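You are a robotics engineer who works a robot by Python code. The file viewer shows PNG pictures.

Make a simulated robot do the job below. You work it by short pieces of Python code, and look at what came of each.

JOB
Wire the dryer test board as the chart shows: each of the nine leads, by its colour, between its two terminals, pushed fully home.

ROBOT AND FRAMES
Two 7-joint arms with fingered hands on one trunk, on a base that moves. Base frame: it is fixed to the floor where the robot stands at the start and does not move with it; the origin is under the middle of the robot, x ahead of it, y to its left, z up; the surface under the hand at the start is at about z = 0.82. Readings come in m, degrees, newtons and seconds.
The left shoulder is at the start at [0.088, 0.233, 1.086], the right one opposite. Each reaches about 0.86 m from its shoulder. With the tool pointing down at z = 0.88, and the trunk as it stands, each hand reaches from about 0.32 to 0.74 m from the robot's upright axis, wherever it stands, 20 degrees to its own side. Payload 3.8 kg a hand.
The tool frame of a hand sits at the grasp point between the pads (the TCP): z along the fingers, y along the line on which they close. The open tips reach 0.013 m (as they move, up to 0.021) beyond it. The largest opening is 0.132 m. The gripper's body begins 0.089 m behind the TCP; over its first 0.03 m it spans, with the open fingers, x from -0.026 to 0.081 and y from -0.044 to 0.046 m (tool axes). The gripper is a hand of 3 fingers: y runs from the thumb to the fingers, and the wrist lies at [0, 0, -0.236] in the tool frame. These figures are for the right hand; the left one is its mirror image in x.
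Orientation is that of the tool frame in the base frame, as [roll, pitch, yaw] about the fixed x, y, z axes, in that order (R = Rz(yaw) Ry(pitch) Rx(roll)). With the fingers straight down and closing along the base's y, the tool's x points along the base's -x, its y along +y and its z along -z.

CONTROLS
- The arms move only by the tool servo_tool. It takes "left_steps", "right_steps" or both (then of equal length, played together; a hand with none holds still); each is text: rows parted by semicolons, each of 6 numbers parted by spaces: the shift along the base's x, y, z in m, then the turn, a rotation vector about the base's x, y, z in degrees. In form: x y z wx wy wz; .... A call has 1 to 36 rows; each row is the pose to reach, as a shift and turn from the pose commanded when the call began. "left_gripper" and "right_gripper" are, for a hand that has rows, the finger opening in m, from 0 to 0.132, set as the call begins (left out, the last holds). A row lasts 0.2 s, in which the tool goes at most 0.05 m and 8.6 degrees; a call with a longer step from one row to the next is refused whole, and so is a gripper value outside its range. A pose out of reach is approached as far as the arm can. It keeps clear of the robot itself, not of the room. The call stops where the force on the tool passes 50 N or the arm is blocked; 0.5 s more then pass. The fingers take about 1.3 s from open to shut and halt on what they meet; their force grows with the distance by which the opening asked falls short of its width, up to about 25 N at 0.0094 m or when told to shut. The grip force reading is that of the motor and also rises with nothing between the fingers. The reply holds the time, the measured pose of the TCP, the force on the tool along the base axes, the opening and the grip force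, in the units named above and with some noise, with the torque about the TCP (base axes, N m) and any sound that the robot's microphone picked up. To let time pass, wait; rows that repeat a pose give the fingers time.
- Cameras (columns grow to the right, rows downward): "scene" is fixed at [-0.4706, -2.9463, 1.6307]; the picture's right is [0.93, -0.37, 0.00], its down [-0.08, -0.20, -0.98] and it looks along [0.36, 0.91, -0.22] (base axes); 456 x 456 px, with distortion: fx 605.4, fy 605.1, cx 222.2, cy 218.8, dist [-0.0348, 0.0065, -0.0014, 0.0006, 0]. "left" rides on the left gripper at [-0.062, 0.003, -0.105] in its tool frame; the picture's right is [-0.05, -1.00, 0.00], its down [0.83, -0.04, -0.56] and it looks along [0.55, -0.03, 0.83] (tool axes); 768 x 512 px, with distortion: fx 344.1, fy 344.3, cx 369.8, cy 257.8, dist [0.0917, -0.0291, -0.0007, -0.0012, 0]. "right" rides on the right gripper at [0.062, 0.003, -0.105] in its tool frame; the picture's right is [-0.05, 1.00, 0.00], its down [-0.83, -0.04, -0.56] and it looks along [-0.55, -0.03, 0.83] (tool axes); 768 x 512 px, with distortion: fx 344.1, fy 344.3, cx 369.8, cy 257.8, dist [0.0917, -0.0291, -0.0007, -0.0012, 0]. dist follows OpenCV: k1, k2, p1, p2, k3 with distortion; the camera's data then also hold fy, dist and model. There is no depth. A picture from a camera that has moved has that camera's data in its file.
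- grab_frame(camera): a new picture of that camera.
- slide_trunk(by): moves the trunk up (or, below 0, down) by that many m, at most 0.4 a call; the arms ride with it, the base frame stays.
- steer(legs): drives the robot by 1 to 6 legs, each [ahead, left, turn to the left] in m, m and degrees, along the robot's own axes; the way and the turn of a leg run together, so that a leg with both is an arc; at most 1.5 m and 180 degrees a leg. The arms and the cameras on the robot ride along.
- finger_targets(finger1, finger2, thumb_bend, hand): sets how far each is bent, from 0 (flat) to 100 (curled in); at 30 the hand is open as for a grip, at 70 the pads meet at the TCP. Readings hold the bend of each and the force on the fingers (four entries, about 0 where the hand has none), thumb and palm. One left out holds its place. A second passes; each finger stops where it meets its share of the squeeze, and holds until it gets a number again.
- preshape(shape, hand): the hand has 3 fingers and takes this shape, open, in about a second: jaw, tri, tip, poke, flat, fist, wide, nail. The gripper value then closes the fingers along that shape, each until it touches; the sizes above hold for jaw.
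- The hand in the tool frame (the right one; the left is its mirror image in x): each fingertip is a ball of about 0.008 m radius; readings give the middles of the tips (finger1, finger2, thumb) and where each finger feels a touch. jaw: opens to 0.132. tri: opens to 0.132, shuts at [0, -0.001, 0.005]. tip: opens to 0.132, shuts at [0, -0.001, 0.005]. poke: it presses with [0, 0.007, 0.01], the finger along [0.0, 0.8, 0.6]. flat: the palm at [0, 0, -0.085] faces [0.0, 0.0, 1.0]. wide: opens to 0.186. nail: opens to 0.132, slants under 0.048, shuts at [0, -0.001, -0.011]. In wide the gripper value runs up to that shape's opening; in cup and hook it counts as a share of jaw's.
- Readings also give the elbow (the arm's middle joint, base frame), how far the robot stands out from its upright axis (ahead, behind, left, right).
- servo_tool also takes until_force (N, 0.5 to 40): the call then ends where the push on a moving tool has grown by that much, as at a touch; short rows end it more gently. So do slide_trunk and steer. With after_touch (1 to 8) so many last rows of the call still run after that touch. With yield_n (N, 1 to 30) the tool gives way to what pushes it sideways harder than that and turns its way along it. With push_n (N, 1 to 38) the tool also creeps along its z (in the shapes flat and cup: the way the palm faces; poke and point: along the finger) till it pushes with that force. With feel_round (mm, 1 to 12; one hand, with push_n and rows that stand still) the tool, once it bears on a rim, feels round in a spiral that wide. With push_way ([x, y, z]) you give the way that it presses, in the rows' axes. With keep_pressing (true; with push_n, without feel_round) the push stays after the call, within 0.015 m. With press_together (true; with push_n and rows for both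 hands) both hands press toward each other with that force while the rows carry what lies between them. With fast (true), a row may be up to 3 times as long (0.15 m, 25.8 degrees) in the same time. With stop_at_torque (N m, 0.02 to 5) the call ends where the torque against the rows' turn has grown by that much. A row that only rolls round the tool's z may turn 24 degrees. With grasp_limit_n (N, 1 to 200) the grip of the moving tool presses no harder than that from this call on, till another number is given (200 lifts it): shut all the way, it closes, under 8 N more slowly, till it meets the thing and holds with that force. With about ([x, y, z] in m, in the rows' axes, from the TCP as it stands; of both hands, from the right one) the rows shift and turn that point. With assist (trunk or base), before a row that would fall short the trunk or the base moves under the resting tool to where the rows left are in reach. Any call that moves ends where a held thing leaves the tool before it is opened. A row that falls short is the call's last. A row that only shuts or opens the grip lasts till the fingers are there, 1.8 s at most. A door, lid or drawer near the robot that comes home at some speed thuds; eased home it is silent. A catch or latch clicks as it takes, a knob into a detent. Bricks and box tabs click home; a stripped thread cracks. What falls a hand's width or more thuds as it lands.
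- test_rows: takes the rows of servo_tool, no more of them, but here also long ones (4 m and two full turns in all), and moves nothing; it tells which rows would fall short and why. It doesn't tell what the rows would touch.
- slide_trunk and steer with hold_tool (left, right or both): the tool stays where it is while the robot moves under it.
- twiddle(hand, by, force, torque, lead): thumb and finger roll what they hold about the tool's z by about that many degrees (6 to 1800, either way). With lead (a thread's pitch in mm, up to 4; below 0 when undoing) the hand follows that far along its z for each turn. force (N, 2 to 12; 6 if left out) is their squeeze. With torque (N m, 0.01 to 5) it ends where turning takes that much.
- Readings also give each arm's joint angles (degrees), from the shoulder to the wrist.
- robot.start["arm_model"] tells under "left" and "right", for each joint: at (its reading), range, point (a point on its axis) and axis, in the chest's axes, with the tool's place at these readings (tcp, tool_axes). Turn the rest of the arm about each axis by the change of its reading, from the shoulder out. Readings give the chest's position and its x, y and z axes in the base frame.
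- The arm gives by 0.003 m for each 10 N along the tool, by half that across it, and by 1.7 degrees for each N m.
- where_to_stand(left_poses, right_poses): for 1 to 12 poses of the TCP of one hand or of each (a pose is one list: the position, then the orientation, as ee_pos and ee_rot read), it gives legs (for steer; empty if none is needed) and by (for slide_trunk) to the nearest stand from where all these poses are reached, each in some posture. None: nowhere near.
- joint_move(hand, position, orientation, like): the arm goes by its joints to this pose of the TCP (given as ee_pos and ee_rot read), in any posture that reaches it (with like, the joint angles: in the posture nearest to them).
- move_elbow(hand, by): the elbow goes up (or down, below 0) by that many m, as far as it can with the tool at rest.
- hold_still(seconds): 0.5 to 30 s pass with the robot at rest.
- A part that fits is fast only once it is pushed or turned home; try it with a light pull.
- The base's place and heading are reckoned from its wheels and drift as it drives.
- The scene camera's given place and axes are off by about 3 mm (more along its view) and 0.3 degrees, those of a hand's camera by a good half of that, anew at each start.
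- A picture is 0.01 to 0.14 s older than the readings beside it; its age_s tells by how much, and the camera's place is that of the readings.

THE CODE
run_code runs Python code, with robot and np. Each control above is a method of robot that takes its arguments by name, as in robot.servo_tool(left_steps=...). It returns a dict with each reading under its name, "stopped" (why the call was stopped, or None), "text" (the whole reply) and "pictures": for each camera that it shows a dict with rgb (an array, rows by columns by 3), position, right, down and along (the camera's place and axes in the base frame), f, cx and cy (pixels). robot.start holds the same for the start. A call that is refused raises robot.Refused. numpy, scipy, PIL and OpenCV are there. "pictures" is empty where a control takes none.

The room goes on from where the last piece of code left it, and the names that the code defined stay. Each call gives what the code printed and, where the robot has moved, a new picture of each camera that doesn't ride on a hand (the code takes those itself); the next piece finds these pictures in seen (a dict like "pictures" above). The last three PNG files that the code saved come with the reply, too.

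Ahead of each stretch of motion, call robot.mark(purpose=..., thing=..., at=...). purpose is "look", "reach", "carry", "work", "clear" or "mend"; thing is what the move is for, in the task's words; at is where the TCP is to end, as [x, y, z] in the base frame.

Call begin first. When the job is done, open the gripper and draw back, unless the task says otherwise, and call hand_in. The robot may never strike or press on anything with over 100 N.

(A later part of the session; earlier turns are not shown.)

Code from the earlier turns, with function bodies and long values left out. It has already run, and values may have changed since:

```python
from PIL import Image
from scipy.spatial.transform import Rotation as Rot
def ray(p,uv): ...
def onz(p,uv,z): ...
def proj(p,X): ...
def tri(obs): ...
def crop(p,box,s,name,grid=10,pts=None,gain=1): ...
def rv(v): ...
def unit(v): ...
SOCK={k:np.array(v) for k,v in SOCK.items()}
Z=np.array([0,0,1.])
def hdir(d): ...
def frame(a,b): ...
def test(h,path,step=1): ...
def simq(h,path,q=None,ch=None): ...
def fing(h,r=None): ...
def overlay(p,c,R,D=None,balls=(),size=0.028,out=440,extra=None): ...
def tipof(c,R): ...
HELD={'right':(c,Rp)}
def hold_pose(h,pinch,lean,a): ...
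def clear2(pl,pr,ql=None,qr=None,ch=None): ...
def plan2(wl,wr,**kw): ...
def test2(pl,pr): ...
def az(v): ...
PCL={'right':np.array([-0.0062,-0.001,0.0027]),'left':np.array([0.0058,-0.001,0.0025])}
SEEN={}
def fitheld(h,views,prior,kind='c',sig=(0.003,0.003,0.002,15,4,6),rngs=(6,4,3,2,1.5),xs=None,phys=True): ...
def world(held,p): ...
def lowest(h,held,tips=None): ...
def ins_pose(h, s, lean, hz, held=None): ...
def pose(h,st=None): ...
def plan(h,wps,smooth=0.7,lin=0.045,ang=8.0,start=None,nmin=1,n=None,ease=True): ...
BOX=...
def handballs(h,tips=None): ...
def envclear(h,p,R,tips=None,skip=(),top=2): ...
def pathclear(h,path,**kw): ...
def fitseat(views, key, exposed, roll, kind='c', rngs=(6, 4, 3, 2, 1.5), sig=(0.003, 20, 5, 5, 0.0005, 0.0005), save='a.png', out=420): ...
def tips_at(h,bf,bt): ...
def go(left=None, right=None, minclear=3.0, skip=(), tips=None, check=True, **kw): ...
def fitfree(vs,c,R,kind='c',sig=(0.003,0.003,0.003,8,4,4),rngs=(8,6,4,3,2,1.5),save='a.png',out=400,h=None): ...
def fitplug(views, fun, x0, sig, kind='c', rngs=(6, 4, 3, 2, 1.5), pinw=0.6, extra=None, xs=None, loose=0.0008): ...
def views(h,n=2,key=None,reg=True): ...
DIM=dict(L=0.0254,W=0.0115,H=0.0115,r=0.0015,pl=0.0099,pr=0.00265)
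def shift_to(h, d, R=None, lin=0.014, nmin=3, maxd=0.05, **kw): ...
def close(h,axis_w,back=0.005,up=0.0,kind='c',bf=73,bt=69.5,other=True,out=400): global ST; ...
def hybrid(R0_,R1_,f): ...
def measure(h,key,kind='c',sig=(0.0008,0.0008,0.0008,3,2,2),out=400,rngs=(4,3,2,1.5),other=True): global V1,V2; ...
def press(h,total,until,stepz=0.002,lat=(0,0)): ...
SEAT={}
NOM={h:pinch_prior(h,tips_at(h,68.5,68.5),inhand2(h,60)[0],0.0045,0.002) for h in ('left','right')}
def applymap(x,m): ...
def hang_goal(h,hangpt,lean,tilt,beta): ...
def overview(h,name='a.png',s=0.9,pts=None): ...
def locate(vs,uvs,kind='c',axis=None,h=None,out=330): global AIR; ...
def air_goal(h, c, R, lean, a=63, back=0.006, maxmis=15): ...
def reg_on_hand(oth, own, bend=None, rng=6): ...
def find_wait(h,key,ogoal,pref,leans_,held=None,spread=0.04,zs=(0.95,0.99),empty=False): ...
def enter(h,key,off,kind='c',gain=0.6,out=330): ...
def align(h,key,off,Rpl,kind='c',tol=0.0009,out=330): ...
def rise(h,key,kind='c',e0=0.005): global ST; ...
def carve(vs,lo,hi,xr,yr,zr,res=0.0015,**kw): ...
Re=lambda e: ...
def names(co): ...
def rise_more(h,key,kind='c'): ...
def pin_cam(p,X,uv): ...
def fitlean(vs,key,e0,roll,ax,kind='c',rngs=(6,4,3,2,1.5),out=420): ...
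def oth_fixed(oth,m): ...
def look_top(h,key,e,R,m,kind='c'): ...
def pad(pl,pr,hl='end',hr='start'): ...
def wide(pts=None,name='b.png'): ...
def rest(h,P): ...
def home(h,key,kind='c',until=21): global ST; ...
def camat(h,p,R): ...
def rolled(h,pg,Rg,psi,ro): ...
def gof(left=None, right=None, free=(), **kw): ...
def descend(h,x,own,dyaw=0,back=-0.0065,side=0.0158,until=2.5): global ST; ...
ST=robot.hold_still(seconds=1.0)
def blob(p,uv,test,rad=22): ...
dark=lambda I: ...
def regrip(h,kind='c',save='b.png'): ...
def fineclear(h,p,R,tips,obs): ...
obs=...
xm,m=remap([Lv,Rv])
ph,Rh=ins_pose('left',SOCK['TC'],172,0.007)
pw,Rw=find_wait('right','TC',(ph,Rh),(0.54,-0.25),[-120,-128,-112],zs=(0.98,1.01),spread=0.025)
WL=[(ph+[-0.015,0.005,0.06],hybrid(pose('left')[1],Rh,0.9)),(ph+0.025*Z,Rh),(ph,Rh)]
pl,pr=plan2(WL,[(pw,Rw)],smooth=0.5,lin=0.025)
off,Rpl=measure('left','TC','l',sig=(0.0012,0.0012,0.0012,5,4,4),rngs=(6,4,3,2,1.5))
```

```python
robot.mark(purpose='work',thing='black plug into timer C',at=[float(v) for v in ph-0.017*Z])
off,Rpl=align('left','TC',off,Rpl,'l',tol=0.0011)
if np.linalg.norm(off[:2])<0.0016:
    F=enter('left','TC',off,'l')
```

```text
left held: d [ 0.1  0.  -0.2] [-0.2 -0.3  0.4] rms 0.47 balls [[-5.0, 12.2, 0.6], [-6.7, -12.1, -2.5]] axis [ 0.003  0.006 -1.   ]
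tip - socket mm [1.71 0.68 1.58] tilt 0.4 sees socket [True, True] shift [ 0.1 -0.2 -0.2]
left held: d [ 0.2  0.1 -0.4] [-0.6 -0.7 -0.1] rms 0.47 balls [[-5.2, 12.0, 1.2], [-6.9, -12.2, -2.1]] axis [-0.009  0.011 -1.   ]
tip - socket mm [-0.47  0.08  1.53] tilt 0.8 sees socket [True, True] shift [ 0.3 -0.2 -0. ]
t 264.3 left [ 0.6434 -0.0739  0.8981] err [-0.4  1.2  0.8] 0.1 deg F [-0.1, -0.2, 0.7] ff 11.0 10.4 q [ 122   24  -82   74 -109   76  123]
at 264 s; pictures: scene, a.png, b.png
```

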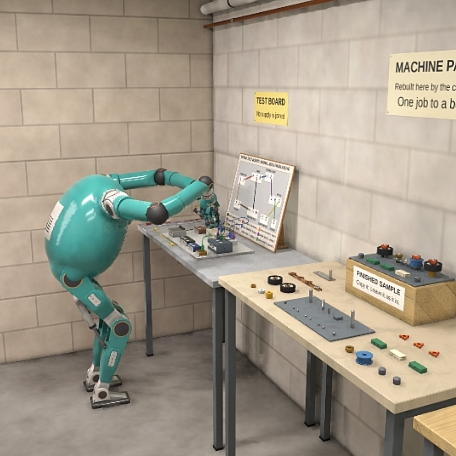

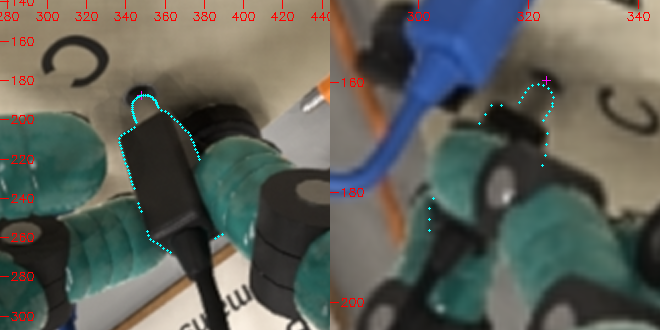

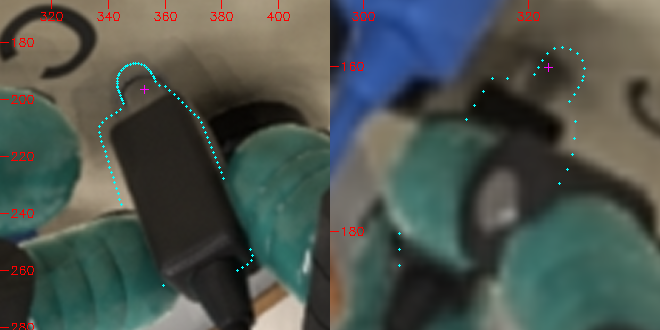

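```python
def stage1(h,key,kind,until=8.0):
    r=press(h,0.018,until)
    own,oth=views(h,3);cw,Rw_=world(HELD[h],own);vs=[own];uv=proj(oth,SOCK[key]+0.015*Z)
    if 15<uv[0]<753 and 15<uv[1]<497 and oth.get('obs'):vs.append(oth)
    print(list(own.get('obs',{})),list(oth.get('obs',{})),'kin depth',((tipof(cw,Rw_)-SOCK[key])*1e3).round(1))
    e,c,R=fitseat(vs,key,0.0055,az(Rw_[:,2]),kind,(6,5,4,3,2,1.5),out=400,sig=(0.002,8,3,3,0.001,0.001))
    SEAT[h]=(e,c,R,own);return e,c,R
e,c,R=stage1('left','TC','l')
```

```text
t 266.0 pressed 3.1 mm F [0.3, 0.4, -1.3] ff [0.0, 13.3, 0.0, 0.0, 13.8, 0.1] []
['TA'] ['N', 'D1', 'D2'] kin depth [-1.6 -0.7 -7.7]
TC pin showing 6.3 mm axis [-0.033  0.008 -0.999] roll 164 xy [-0.5 -0. ] rms 0.43
at 267 s; pictures: scene, a.png
```

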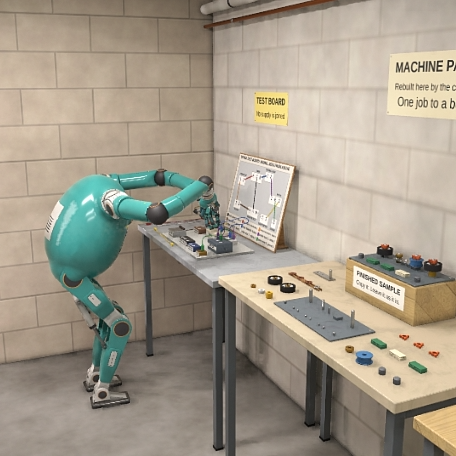

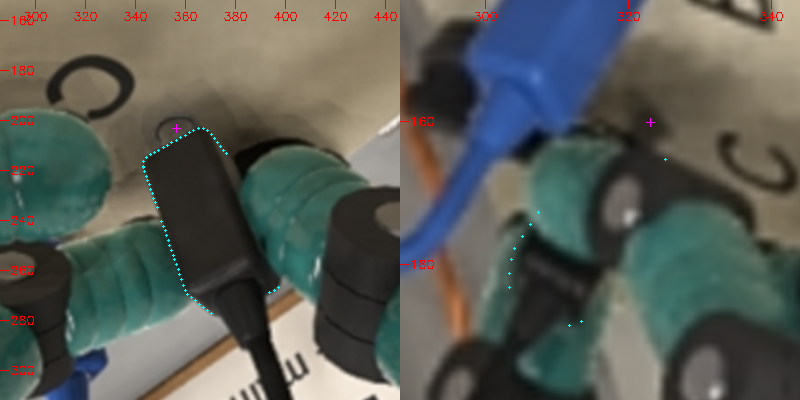

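```python
def stage2(h,key,kind):
    e,c,R,own=SEAT[h];HELD[h]=(own['tool'][1].T@(c-own['tool'][0]),own['tool'][1].T@R)
    e,c,R,o=rise(h,key,kind,e0=float(np.clip(e,0.004,0.0065)))
    if o[2]<0.007 or np.linalg.norm(o[:2])>0.0025: e,c,R,o=rise_more(h,key,kind)
    return e,c,R,o
e,c,R,o=stage2('left','TC','l')
```

```text
rise by [ 2.5  2.4 21. ]
TC pin showing 7.0 mm axis [ 0.148 -0.115 -0.982] roll 164 xy [-2.2 -1.8] rms 0.63
tips over the shoulder by [ 8.5 -3.1 10.5]
TC pin showing 14.6 mm axis [ 0.135 -0.126 -0.983] roll 171 xy [-3.2 -2.5] rms 0.78
tips over the shoulder by [ 4.  -0.2  2. ]
at 270 s; pictures: scene, a.png
```

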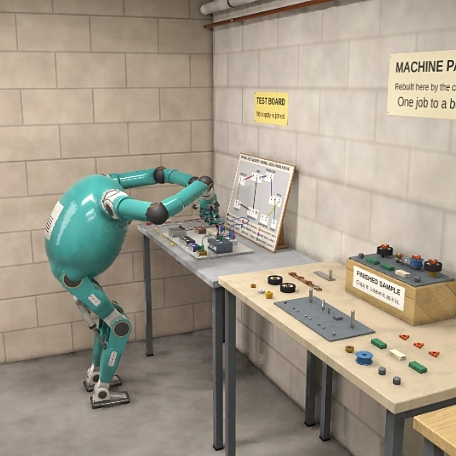

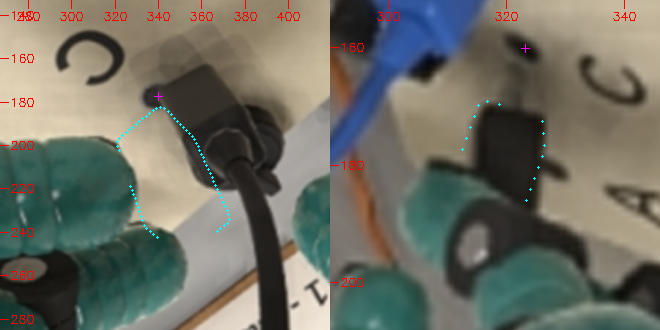

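```python
V1,V2=views('left',3);wide(SOCK['TC']);fing('left');fing('right')
Image.fromarray(np.hstack([crop(V1,(280,120,460,330),3.2,None,grid=20),crop(V2,(280,130,370,235),6.4,None,grid=20)])).save('a.png')
```

```text
left tips mm [[-11.6, 19.1, -10.9], [11.7, 11.4, 5.5], [-0.2, -21.9, 4.0]] bend [69.0, 68.0, 61.0] ff [0.0, 0.0, 0.0, 0.1, 0.0, 0.0] gap 0.0298 F [0.2, 0.9, -0.2]
right tips mm [[11.6, 16.0, -10.0], [-12.5, 6.9, 4.0], [0.7, -14.0, 7.0]] bend [70.0, 71.0, 70.0] ff [0.0, 7.5, 0.0, 0.1, 7.6, 0.0] gap 0.0209 F [-1.2, -0.3, -0.7]
at 270 s; pictures: b.png, a.png
```

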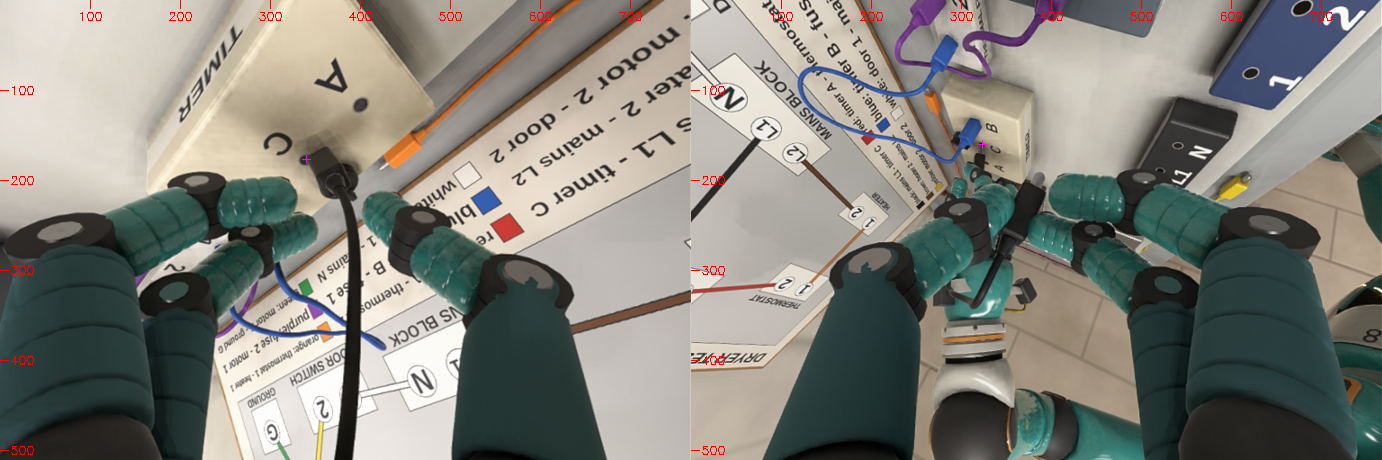

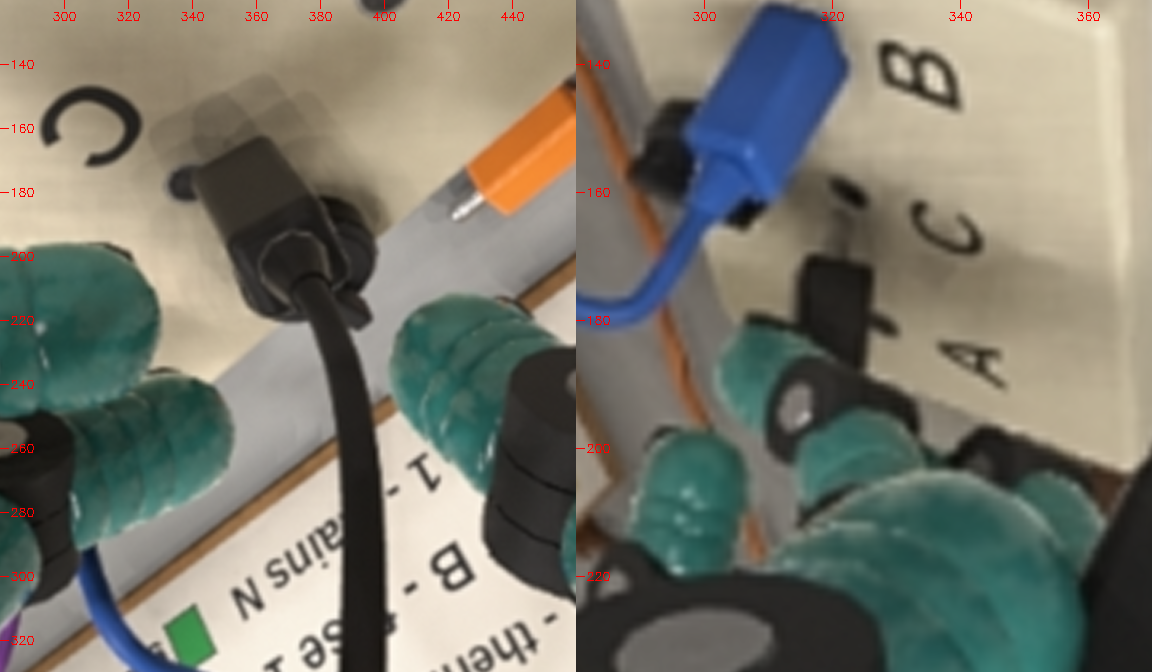

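```python
tipw=onz(V2,np.array([321.3,164.5]),SOCK['TC'][2]+0.0026);print('tip',tipw-SOCK['TC'])
fr_,e1=tri([(V1,(356,175)),(V2,(320,172))]);print('front',fr_-SOCK['TC'],e1)
d_=ray(V1,np.array([371,201.]));o_=V1['position'];bq=(o_-fr_)@d_;disc=bq**2-((o_-fr_)@(o_-fr_)-0.0254**2);rear=o_+d_*(-bq-np.sqrt(disc));print('rear',rear-SOCK['TC'])
ax=unit(fr_-rear);c=(fr_+rear)/2;res=[]
for roll in (0,22,45,67):
    R=frame(ax,hdir(roll));F=lambda x:(c+x[:3],R@rv(x[3:]),DIM)
    x_,rms,sd=fitplug([(p,p['balls']) for p in (V1,V2)],F,np.zeros(6),(0.002,0.002,0.002,15,6,6),'l',(4,3,2,1.5));res.append((rms,)+F(x_)[:2]);print(roll,round(rms,2),F(x_)[0]-SOCK['TC'],F(x_)[1][:,0],az(F(x_)[1][:,2])%90)
rms,c,R=min(res,key=lambda t:t[0])
Image.fromarray(np.hstack([overlay(p,c,R,None,p['balls'],out=450,size=0.03) for p in (V1,V2)])).save('a.png')
tp,TR=V1['tool'];print('tips',[((tp+TR@t-SOCK['TC'])*1e3).round(1) for t in V1['tips']],'pinch',((tp+TR@PCL['left']-SOCK['TC'])*1e3).round(1))
```

```text
tip [0.0014 0.0048 0.0026]
front [-0.0005  0.0087  0.0084] [array([1.7325, 1.8673]), array([ 0.9674, -0.2583])]
rear [-0.0089  0.0144  0.0316]
0 0.67 [-0.0041  0.0115  0.0192] [ 0.3303 -0.2438 -0.9117] 80.55447742724526
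22 0.72 [-0.0048  0.0108  0.0199] [ 0.3158 -0.2251 -0.9185] 62.69378753139293
45 0.65 [-0.0047  0.0109  0.0202] [ 0.3114 -0.2399 -0.9176] 66.67803796312458
67 0.61 [-0.0049  0.011   0.0206] [ 0.3117 -0.2375 -0.9216] 67.43493690183823
tips [array([-35.1,   2.6,  42.8]), array([ -8.7, -10. ,  39.1]), array([ 5.7, 21.5, 46.2])] pinch [-5.4  2.9 43.4]
at 270 s; pictures: a.png
```

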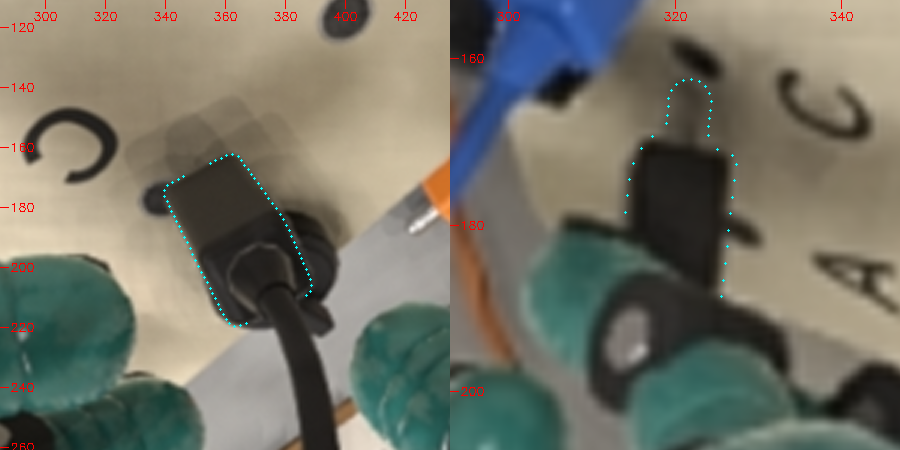

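```python
AIR=(c,R);pg,Rg,u=air_goal('left',c,R,160,a=58,back=0.006);print(az(u),u,pg)
tq=tips_at('left',62,62)
print(envclear('left',pg,Rg,tq,top=5),fineclear('left',pg,Rg,tq,{k:(v[0]-0.0016,v[1]+0.0035,v[2],v[3]) for k,v in obs.items()}))
p0,Rq=pose('left');dreg=p0-tp;print('cmd - seen',dreg*1e3,'turn',np.degrees(Rot.from_matrix(Rg@Rq.T).as_rotvec()).round(1))
ps=pg+dreg+0.012*Z+0.002*u
pl=plan('left',[(ps,Rg)],lin=0.01,ang=6,nmin=4);print(len(pl),simq('left',pl),pathclear('left',pl,tips=tq))
# clearance of the fingers to the plug and the first 4 cm of its cable, along the path
S_=np.array([c+R[:,0]*t for t in np.linspace(0.012,-0.05,20)]);C,r_,nm=handballs('left',tq)
print([round(float((np.linalg.norm((p-dreg+C@Q.T)[:,None]-S_[None],axis=-1).min(1)-r_).min())*1e3,1) for p,Q in pl+[(pg+dreg,Rg)]])
```

```text
160.19379612327413 [-0.869   0.313  -0.3751] [ 0.6394 -0.0601  0.8955]
[(2.3, 'timer', 'f1'), (10.0, 'knob', 'thnail'), (13.7, 'plugTB', 'f2nail'), (33.1, 'thermo', 'cam'), (38.2, 'coil', 'cam')] {'knob': (12.8, 'thnail'), 'TB': (16.6, 'f2nail'), 'TBcable': (21.1, 'f2nail')}
cmd - seen [ 0.8487 -0.8578  0.1735] turn [-22.4 -20.5  -9.9]
8 {'q': array([ 100.,   40.,  -70.,  104., -146.,   60.,  135.]), 'err': np.float64(0.0), 'margin': 18, 'endm': 18, 'dq': 8, 'elbow': array([0.42, 0.34, 1.04])} (6.5, 'plugTB', 'f2', 0)
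[11.3, 11.5, 11.8, 12.3, 12.9, 13.4, 13.7, 13.7, 14.0]
at 270 s; pictures: none, as the robot has not moved
```

```python
pg,Rg,u=air_goal('left',c,R,160,a=56,back=0.0065);print(envclear('left',pg,Rg,tq,top=3))
ps=pg+dreg+0.009*Z+0.002*u
robot.mark(purpose='mend',thing='black plug beside timer C',at=[float(v) for v in pg])
ST=robot.finger_targets(finger2=62.5,thumb_bend=62,hand='left')
r=go(left=plan('left',[(ps,Rg)],lin=0.01,ang=6,nmin=4),tips=tq,minclear=1)
own,oth=views('left',3)
AIR=fitfree([own,oth],c,R,'l',h='left',sig=(0.002,0.002,0.002,8,4,4),rngs=(6,4,3,2,1.5))
```

```text
[(1.4, 'timer', 'f1'), (10.6, 'knob', 'thnail'), (13.6, 'plugTB', 'f2nail')]
t 272.7 left [ 0.6397 -0.0616  0.9041] err [ 1.2 -1.3 -0.1] 0.1 deg F [-1.3, -0.1, 1.2] ff 0.0 0.0 q [ 108   42  -81  105 -150   55  146]
no sockets
free plug [ 0.6414 -0.0627  0.8905] moved [-3.8  2.6 -2.9] [ 3.  -6.   6.1] rms 0.72
pinch - plug centre (along, n, u) mm [-14.1  -2.4  -8.9]
at 273 s; pictures: scene, a.png
```

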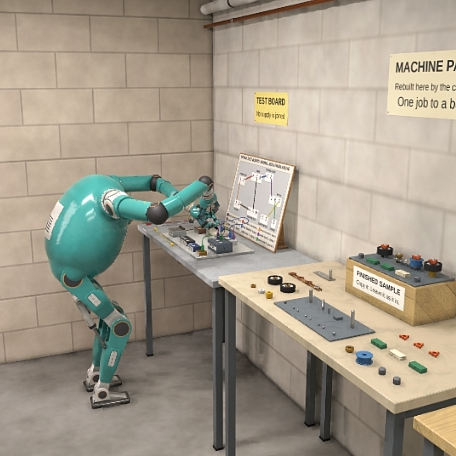

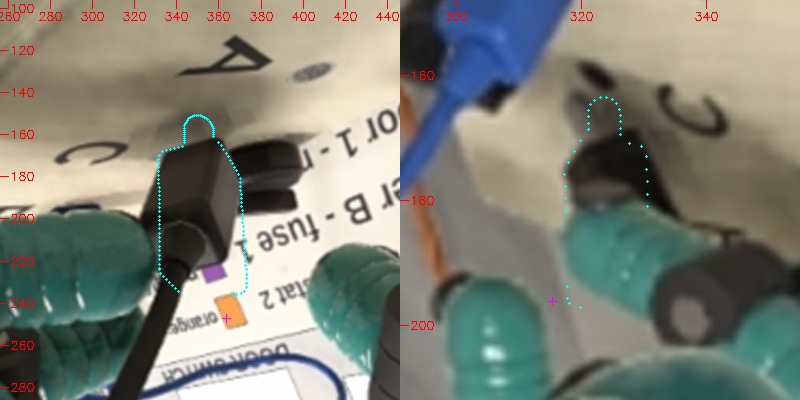

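```python
V1,V2=own,oth;wide(SOCK['TC']);fing('left');print(list(own.get('obs',{})),list(oth.get('obs',{})))
Image.fromarray(np.hstack([crop(V1,(280,120,460,330),3.2,None,grid=20),crop(V2,(280,130,370,235),6.4,None,grid=20)])).save('a.png')
```

```text
left tips mm [[-11.6, 19.1, -10.9], [11.7, 21.0, 4.8], [-0.2, -21.9, 4.0]] bend [69.0, 62.0, 61.0] ff [0.1, 0.0, 0.0, 0.0, 0.0, 0.1] gap 0.0298 F [-1.3, -0.1, 1.2]
[] ['N', 'D1', 'D2']
at 273 s; pictures: b.png, a.png
```

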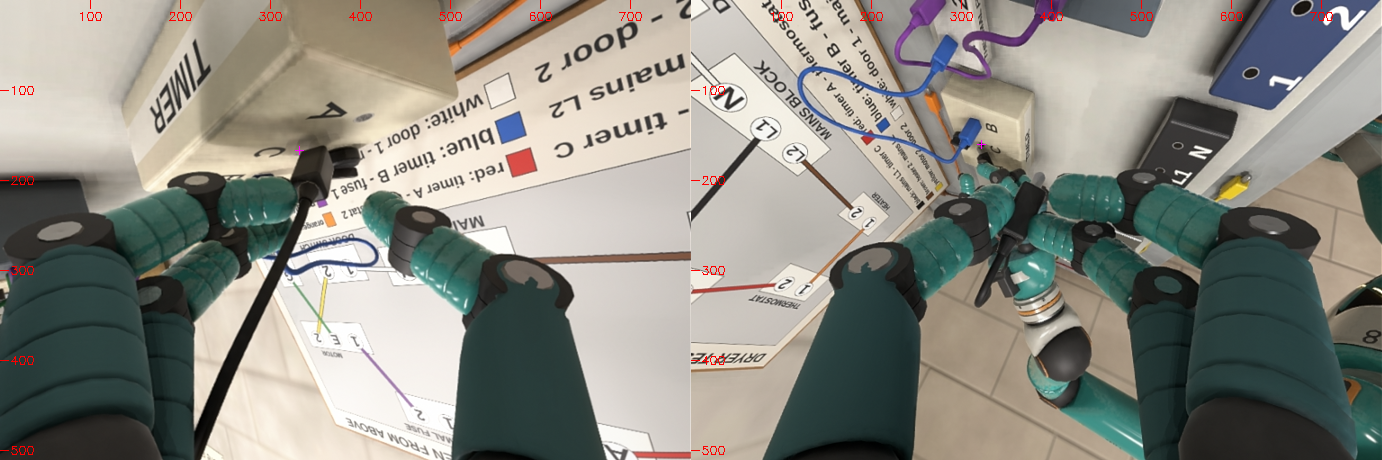

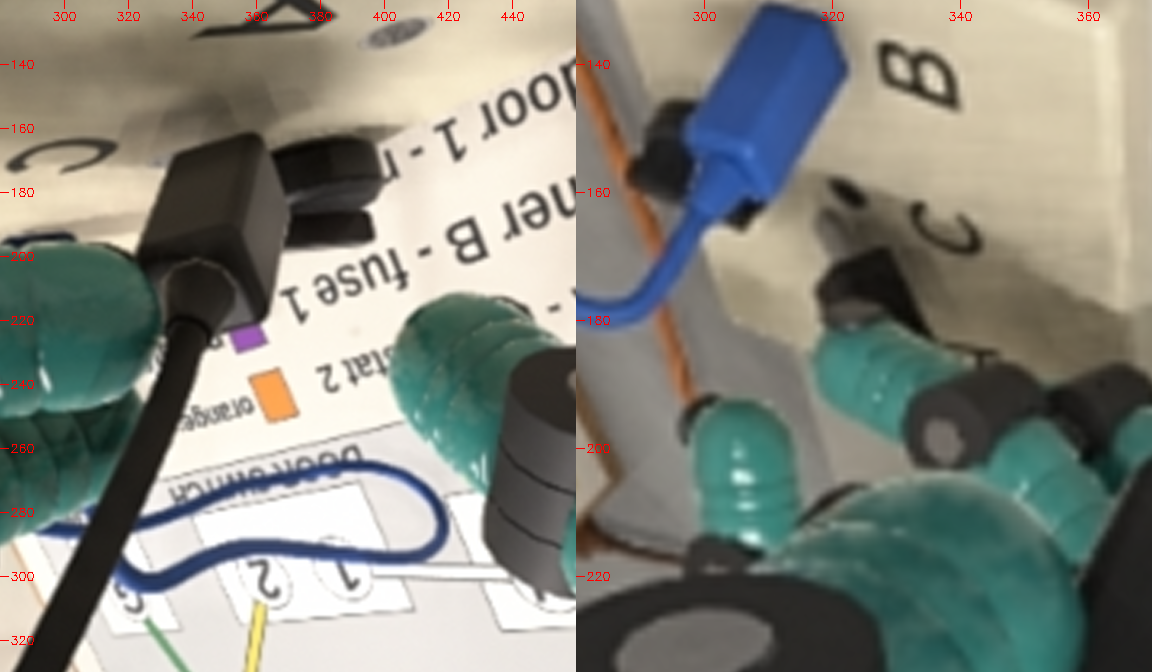

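```python
def fitstand(V1,V2,uvrear,tip0,kind,rolls=(0,22,45,67)):
    L_=0.0254+0.0099-0.0026
    d_=ray(V1,np.array(uvrear,float));o_=V1['position'];bq=(o_-tip0)@d_;disc=bq**2-((o_-tip0)@(o_-tip0)-L_**2);rear=o_+d_*(-bq-np.sqrt(disc));ax=unit(tip0-rear);c=rear+ax*0.0127;res=[];print('axis0',ax)
    for roll in rolls:
        R=frame(ax,hdir(90))@rv([roll,0,0]);F=lambda x:(c+x[:3],R@rv(x[3:]),DIM)
        x_,rms,sd=fitplug([(p,p['balls']) for p in (V1,V2)],F,np.zeros(6),(0.0015,0.0015,0.001,15,5,5),kind,(4,3,2,1.5),loose=0.002);res.append((rms,)+F(x_)[:2]);print(roll,round(rms,2),F(x_)[0]-SOCK['TC'],F(x_)[1][:,0],F(x_)[1][:,1])
    rms,c,R=min(res,key=lambda t:t[0])
    Image.fromarray(np.hstack([overlay(p,c,R,None,p['balls'],out=450,size=0.03) for p in (V1,V2)])).save('a.png');return c,R
tipw=onz(V2,np.array([320.3,165.5]),SOCK['TC'][2]+0.0026);print(tipw-SOCK['TC'],proj(V1,tipw),proj(V1,SOCK['TA']),proj(V1,SOCK['TC']))
V1r=pin_cam(V1,SOCK['TA'],(403.5,130.3))
c,R=fitstand(V1r,V2,(343.5,207),tipw,'l')
tp,TR=V1['tool'];tp=tp+V1r['position']-V1['position'];print('tips',[((tp+TR@t-SOCK['TC'])*1e3).round(1) for t in V1['tips']],'pinch',((tp+TR@PCL['left']-SOCK['TC'])*1e3).round(1))
print('tips in plug frame',[(R.T@(tp+TR@t-c)*1e3).round(1) for t in V1['tips']],'axis in tool',TR.T@R[:,0],NOM['left'][1][:,0])
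```

```text
[0.0024 0.0076 0.0026] [351.3983 166.1876] [400.7161 126.6677] [332.7585 166.3495]
cam shift [-0.7 -0.3 -1.3]
axis0 [ 0.7402 -0.4036 -0.5378]
0 0.77 [-0.0157  0.0186  0.0148] [ 0.7193 -0.3026 -0.5581] [0.0395 1.0125 0.1956]
22 0.84 [-0.0155  0.0185  0.0148] [ 0.7223 -0.2966 -0.5533] [0.0683 0.9999 0.2414]
45 0.85 [-0.0153  0.0183  0.0147] [ 0.7251 -0.2895 -0.5485] [0.0866 0.9894 0.2759]
67 0.76 [-0.0136  0.0177  0.0132] [ 0.766  -0.408  -0.5003] [ 0.4907 -0.1684  0.7527]
tips [array([-35.1,  14.3,  21.2]), array([-19.8,  -7.3,  30.7]), array([ 5.5, 29.2, 34. ])] pinch [-8.1 12.2 33.6]
tips in plug frame [array([-19.2,  -3.9,   4.3]), array([-3.4, 14.4, 22.7]), array([ -0.5,  23.1, -16.2])] axis in tool [ 0.013  -0.0889  0.9977] [-0.4586  0.2105  0.8633]
at 273 s; pictures: a.png
```

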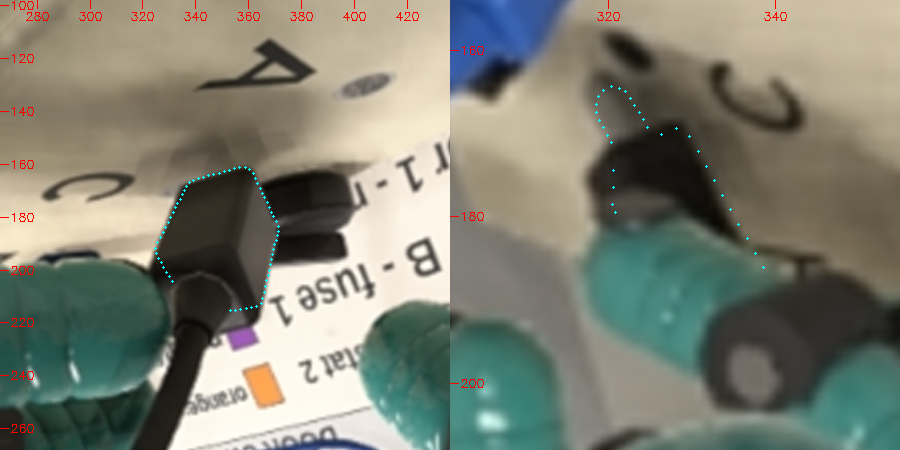

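```python
HP=np.array([0.635,-0.05,0.925]);p1,R1_=pose('right');p0,R0_=pose('left')
pL,RL=hold_pose('left',HP+0.045*hdir(130)+0.045*Z,130,62)
for lean,tilt,beta in [(-120,20,10),(-120,25,15),(-135,20,10),(-135,28,10),(-150,25,10),(-110,28,10)]:
    _,RH=hang_goal('right',HP,lean,tilt,beta);pH=np.array([0.615,-0.10,1.198])
    W=[(np.array([0.58,-0.20,1.10]),hybrid(R1_,RH,0.5)),(pH-0.04*Z,RH),(pH,RH)]
    WL=[(p0+[0,0,0.004],R0_),(p0+[-0.005,0.01,0.02],hybrid(R0_,RL,0.4)),(pL,RL)]
    pl,pr=plan2(WL,W,smooth=0.6,ang=6.0,lin=0.03)
    print(lean,tilt,beta,len(pl),(-RH@HELD['right'][1][:,0]).round(2),simq('right',pr),clear2(pl,pr).min(),pathclear('left',pl))
print(simq('left',pl))
```

```text
-120 20 10 12 [0.03 0.27 0.96] {'q': array([ 130.,   61.,  -53.,   75.,  101.,  -99., -141.]), 'err': np.float64(0.0), 'margin': 15, 'endm': 16, 'dq': 12, 'elbow': array([ 0.37, -0.35,  1.22])} 0.113 (15.1, 'timer', 'f1', 0)
-120 25 15 12 [-0.1   0.18  0.98] {'q': array([ 122.,   65.,  -44.,   85.,   98.,  -92., -139.]), 'err': np.float64(0.0), 'margin': 15, 'endm': 23, 'dq': 10, 'elbow': array([ 0.37, -0.38,  1.19])} 0.113 (15.1, 'timer', 'f1', 0)
-135 20 10 12 [0.1  0.21 0.97] {'q': array([ 131.,   63.,  -55.,   80.,   98.,  -97., -124.]), 'err': np.float64(0.0), 'margin': 17, 'endm': 18, 'dq': 12, 'elbow': array([ 0.37, -0.35,  1.23])} 0.113 (15.1, 'timer', 'f1', 0)
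-135 28 10 12 [0.   0.12 0.99] {'q': array([ 124.,   66.,  -47.,   88.,   96.,  -92., -121.]), 'err': np.float64(0.0), 'margin': 16, 'endm': 23, 'dq': 10, 'elbow': array([ 0.36, -0.38,  1.2 ])} 0.113 (15.1, 'timer', 'f1', 0)
-150 25 10 12 [0.09 0.09 0.99] {'q': array([ 129.,   65.,  -53.,   89.,   92.,  -94., -104.]), 'err': np.float64(0.0), 'margin': 18, 'endm': 21, 'dq': 10, 'elbow': array([ 0.36, -0.37,  1.22])} 0.107 (15.1, 'timer', 'f1', 0)
-110 28 10 12 [-0.08  0.17  0.98] {'q': array([ 122.,   62.,  -43.,   77.,  103.,  -97., -152.]), 'err': np.float64(0.0), 'margin': 14, 'endm': 18, 'dq': 11, 'elbow': array([ 0.38, -0.36,  1.19])} 0.113 (15.1, 'timer', 'f1', 0)
{'q': array([119.,  47., -72.,  94., -91.,  69.,  88.]), 'err': np.float64(0.0), 'margin': 18, 'endm': 46, 'dq': 7, 'elbow': array([0.42, 0.35, 1.15])}
at 273 s; pictures: none, as the robot has not moved
```

```python
_,RH=hang_goal('right',HP,-135,20,10)
W=[(np.array([0.585,-0.20,1.09]),hybrid(R1_,RH,0.5)),(pH-0.045*Z,RH),(pH,RH)]
pr=plan('right',W,smooth=0.6,ang=6,lin=0.024)
pl=plan('left',WL,smooth=0.6,ang=7,lin=0.02);print(len(pl),len(pr))
pl,pr=pad(pl,pr,'start','end');print(clear2(pl,pr).min())
robot.mark(purpose='mend',thing='black lead',at=[float(v) for v in pH])
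r=go(pl,pr,minclear=1)
ST=robot.hold_still(seconds=1.5)
own,oth=overview('left',pts=HP)
```

```text
8 14
0.116
t 276.0 left [ 0.6051 -0.0081  0.9716] err [ 1.8  0.8 -0.2] 0.3 deg F [0.5, -0.5, 0.3] ff 0.0 0.0 q [127  49 -82  93 -85  63  87]
t 276.0 right [ 0.6175 -0.0998  1.1993] err [2.5 0.2 1.3] 0.5 deg F [0.0, -0.5, -0.1] ff 7.5 7.4 q [ 126   59  -43   80   92 -104 -123]
at 278 s; pictures: scene, a.png
```

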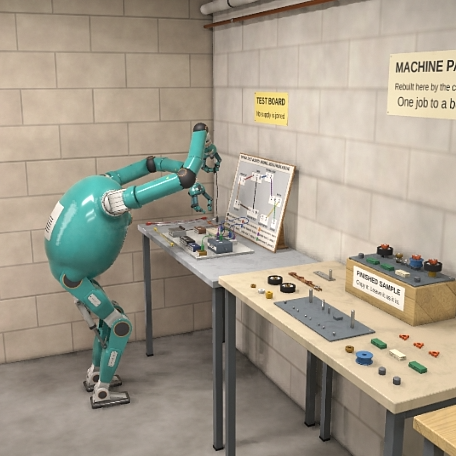

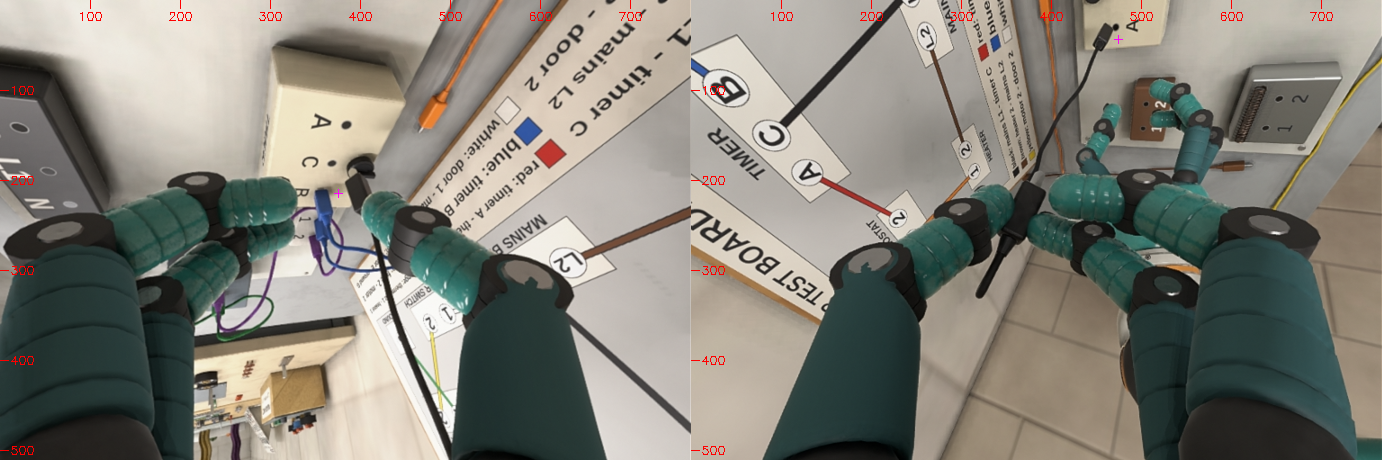

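```python
own,oth=views('left',2)
uv2=blob(oth,(457,42),dark,16);uv1=np.array([398.,212]);print(uv2)
c,R=locate([own,oth],[uv1,uv2],'l')
```

```text
[457.6704  40.4585]
tri [ 0.6506 -0.051   0.9212] [ 0.8  0.1  0.5 -0.3]
plug [ 0.6509 -0.0512  0.9236] axis [-0.01  -0.045 -0.999] faces [(56, 0.5), (62, 0.62), (11, 1.08)]
at 278 s; pictures: a.png
```

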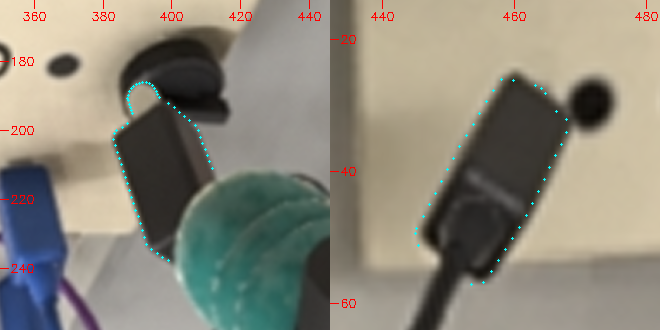

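```python
pg,Rg,u=air_goal('left',c,R,146);print(az(u),envclear('left',pg,Rg,tips_at('left',62,62)))
ps=pg+0.028*u+0.010*Z
r=go(left=plan('left',[(ps,Rg)],lin=0.03,nmin=4))
own,oth=views('left',2)
AIR=fitfree([own,oth],c,R,'l',h='left',save='b.png')
c,R=AIR;tp,TR=SEEN['left'];d=c-0.007*R[:,0]+0.0015*u-(tp+TR@PCL['left']);print(d)
r=shift_to('left',d)
own,oth=views('left',2);oth=reg_on_hand(oth,own)
AIR=fitfree([own,oth],c,R,'l',h='left',sig=(0.002,0.002,0.002,8,3,3),rngs=(6,4,3,2,1.5))
```

```text
146.0002491598369 [(33.8, 'plugTB', 'f2nail'), (35.1, 'knob', 'thnail')]
t 278.9 left [ 0.6235 -0.0292  0.9385] err [-0.7  0.9  0.1] 0.4 deg F [0.1, 0.1, 0.3] ff 0.1 0.0 q [124  44 -84  88 -88  58  98]
free plug [ 0.6504 -0.0503  0.9233] moved [-0.6  0.9 -0.2] [-0.7  0.5 -0.1] rms 0.51
pinch - plug centre (along, n, u) mm [-16.3  -0.1  28.4]
[ 0.0218 -0.0147 -0.0088]
t 280.1 left [ 0.6449 -0.0449  0.9284] err [-1.1 -0.1 -1.2] 0.4 deg F [-0.2, 0.1, -0.9] ff 0.1 0.0 q [123  39 -84  81 -88  58  95]
watching camera shifted [-0.1 -1.  -0.4] score 0.58 63
free plug [ 0.6502 -0.0498  0.9226] moved [-0.2  0.5 -0.8] [-0.3 -0.6  0.7] rms 0.52
pinch - plug centre (along, n, u) mm [-5.7 -1.   1.4]
at 280 s; pictures: scene, b.png, a.png
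```

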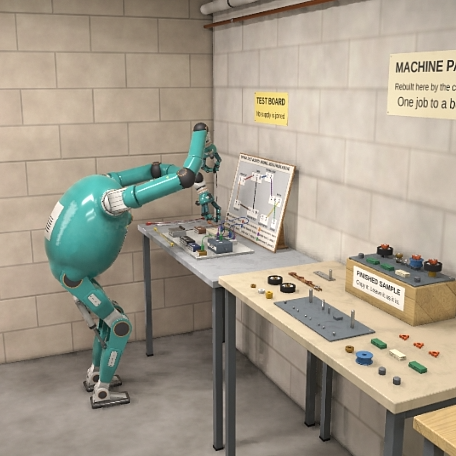

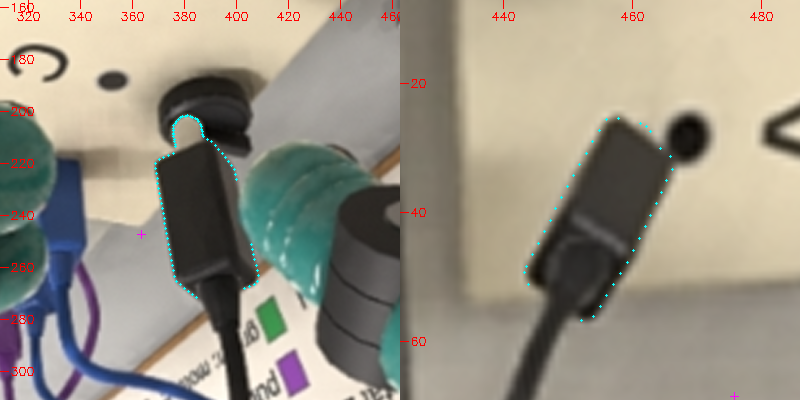

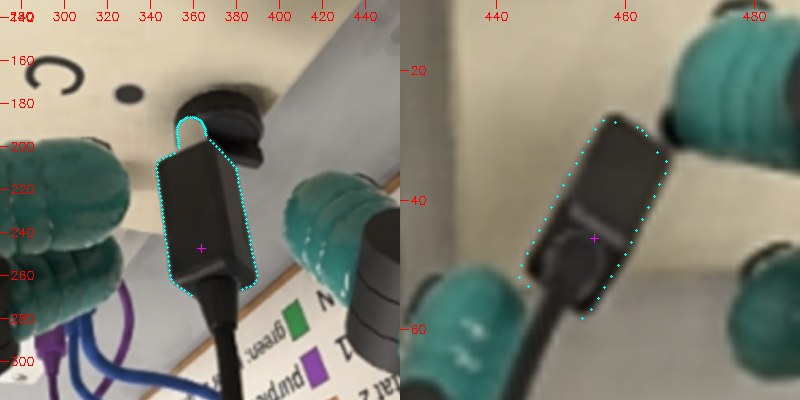

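```python
close('left',AIR[1][:,0],back=0.006,up=0.001,kind='l',other=False)
b=BOX['knob'];obs={'knob':((b[0]+b[1])/2,(b[2]+b[3])/2,0.0125,b[4]),'TB':(*SOCK['TB'][:2],0.0075,SOCK['TB'][2]+0.0254),'TBcable':(*SOCK['TB'][:2],0.003,SOCK['TB'][2]+0.06)}
for l in (165,172,178):
    p_,R_=ins_pose('left',SOCK['TC'],l,-0.0065);print(l,fineclear('left',p_,R_,np.array(ST['left_fingertips']),obs),fineclear('left',p_,R_,tips_at('left',65.3,65.6),obs))
ph,Rh=ins_pose('left',SOCK['TC'],175,0.007)
for pref in ((0.63,-0.20),(0.60,-0.19)):
    w=find_wait('right','TC',(ph,Rh),pref,[-130,-120,-140],zs=(1.02,1.05),spread=0.02)
```

```text
left tips mm [[-11.6, 19.1, -10.9], [12.3, 9.3, 4.4], [0.1, -10.9, 5.4]] bend [69.0, 69.0, 70.0] ff [0.0, 10.7, 0.0, 0.0, 10.7, 0.0] gap 0.0208 F [-0.3, 1.1, 0.0]
left held: d [-2.9  0.8  4.6] [-4.6  0.5 -9.9] rms 0.49 balls [[-5.0, 10.6, -2.7], [-0.9, -12.6, -4.6]] axis [ 0.012  0.001 -1.   ]
finger clearance ([10.5, 9.3, 5.2], 80)
165 {'knob': (4.5, 'th'), 'TB': (4.0, 'f2'), 'TBcable': (6.1, 'f2')} {'knob': (5.8, 'th'), 'TB': (-0.1, 'f2'), 'TBcable': (3.9, 'f2')}
172 {'knob': (4.7, 'f2'), 'TB': (2.9, 'f2'), 'TBcable': (3.5, 'f2')} {'knob': (7.8, 'th'), 'TB': (-2.2, 'f2'), 'TBcable': (0.7, 'f2')}
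178 {'knob': (3.7, 'f2'), 'TB': (1.8, 'f2'), 'TBcable': (0.7, 'f2')} {'knob': (7.7, 'f2'), 'TB': (-3.6, 'f2'), 'TBcable': (-2.1, 'f2')}
wait [ 0.63 -0.2   1.02] -130 sees True [446. 142.] margin 30 clear 0.078 apart 0.19
wait [ 0.6  -0.19  1.02] -130 sees True [413. 127.] margin 34 clear 0.063 apart 0.19
at 282 s; pictures: scene, a.png
```

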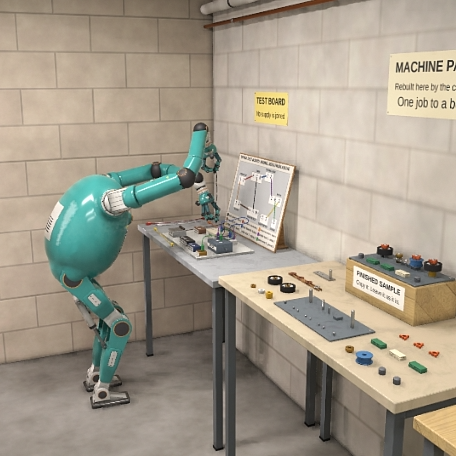

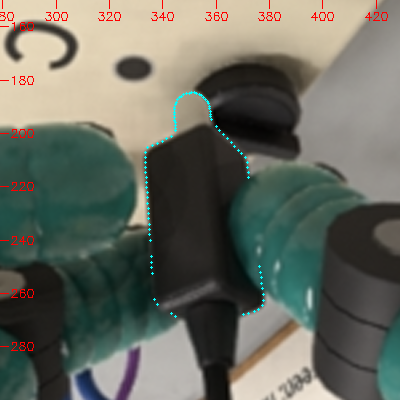

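```python
own,oth=views('left',3);oth=reg_on_hand(oth,own)
hd,rms=fitheld('left',[own,oth],HELD['left'],'l',(0.002,0.002,0.003,6,5,5),(6,4,3,2,1.5));HELD['left']=hd;c,R=world(hd,own);print(lowest('left',hd))
Image.fromarray(np.hstack([overlay(p,c,R,None,p['balls'],out=400) for p in (own,oth)])).save('a.png')
for l in (150,158,165,172):
    p_,R_=ins_pose('left',SOCK['TC'],l,-0.0065);print(l,fineclear('left',p_,R_,np.array(ST['left_fingertips']),obs),fineclear('left',p_,R_,tips_at('left',65.3,65.6),obs))
```

```text
watching camera shifted [ 2.3 -0.1  0.5] score 0.52 54
left held: d [ 0.6  0.5 -1. ] [-2.6 -1.8 -0.9] rms 0.56 balls [[-5.8, 10.0, -1.1], [-1.4, -13.0, -4.2]] axis [-0.007  0.03  -1.   ]
([10.2, 10.1, 5.7], 77)
150 {'knob': (1.7, 'thnail'), 'TB': (8.5, 'f2'), 'TBcable': (12.6, 'f2')} {'knob': (2.1, 'thnail'), 'TB': (5.7, 'f2'), 'TBcable': (10.2, 'f2')}
158 {'knob': (3.8, 'thnail'), 'TB': (6.8, 'f2'), 'TBcable': (10.2, 'f2')} {'knob': (4.9, 'thnail'), 'TB': (3.5, 'f2'), 'TBcable': (7.9, 'f2')}
165 {'knob': (5.6, 'thnail'), 'TB': (5.2, 'f2'), 'TBcable': (7.6, 'f2')} {'knob': (7.2, 'th'), 'TB': (1.3, 'f2'), 'TBcable': (5.2, 'f2')}
172 {'knob': (5.9, 'f2'), 'TB': (3.9, 'f2'), 'TBcable': (5.1, 'f2')} {'knob': (9.2, 'th'), 'TB': (-1.0, 'f2'), 'TBcable': (2.1, 'f2')}
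at 282 s; pictures: a.png
```

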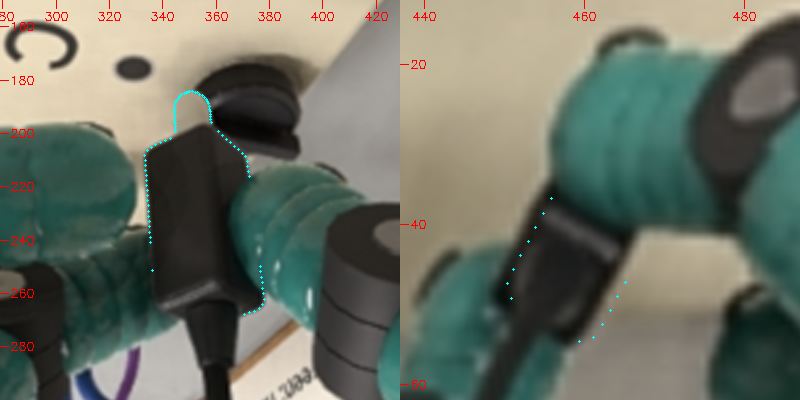

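```python
ph,Rh=ins_pose('left',SOCK['TC'],160,0.007)
pw,Rw=find_wait('right','TC',(ph,Rh),(0.635,-0.20),[-130,-120,-140],zs=(1.03,1.05),spread=0.02)
pl,pr=plan2([(ph+[-0.003,0.003,0.015],Rh),(ph,Rh)],[(pose('right')[0]*0.5+pw*0.5+[0,-0.02,0.01],hybrid(pose('right')[1],Rw,0.5)),(pw,Rw)],smooth=0.5,lin=0.03)
print(len(pl),clear2(pl,pr).min(),simq('right',pr),pathclear('left',pl),pathclear('right',pr))
robot.mark(purpose='mend',thing='black plug to timer C',at=[float(v) for v in ph])
r=go(pl,pr,minclear=0)
off,Rpl=measure('left','TC','l',sig=(0.0015,0.0015,0.002,5,4,4),rngs=(6,4,3,2,1.5));wide(SOCK['TC'])
```

```text
wait [ 0.635 -0.2    1.03 ] -130 sees True [455. 135.] margin 29 clear 0.101 apart 0.20
9 0.099 {'q': array([  91.,   84.,  -37.,   96.,  106.,  -72., -144.]), 'err': np.float64(0.0), 'margin': 15, 'endm': 28, 'dq': 6, 'elbow': array([ 0.29, -0.47,  1.12])} (5.3, 'knob', 'thnail', 8) (126.0, 'plugM1', 'f1', 8)
t 283.8 left [ 0.6456 -0.0715  0.9066] err [-0.  -0.1 -0.4] 0.3 deg F [0.3, 0.1, 0.1] ff 10.9 10.9 q [ 128   29  -92   80 -102   62  141]
t 283.8 right [ 0.6282 -0.2111  1.0544] err [-1.1  0.6 -2.3] 0.2 deg F [0.0, 0.2, 0.4] ff 7.6 7.6 q [  87   80  -30   96  102  -76 -143]
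left held: d [-0.3 -0.3  0.9] [-3.8 -0.4 -0.9] rms 0.50 balls [[-4.3, 13.3, -0.2], [-3.1, -11.8, -3.4]] axis [-0.008  0.022 -1.   ]
tip - socket mm [-2.14  0.45  5.74] tilt 1.4 sees socket [False, False] shift [-0.2 -0.3 -0.3]
at 284 s; pictures: scene, a.png, b.png
```

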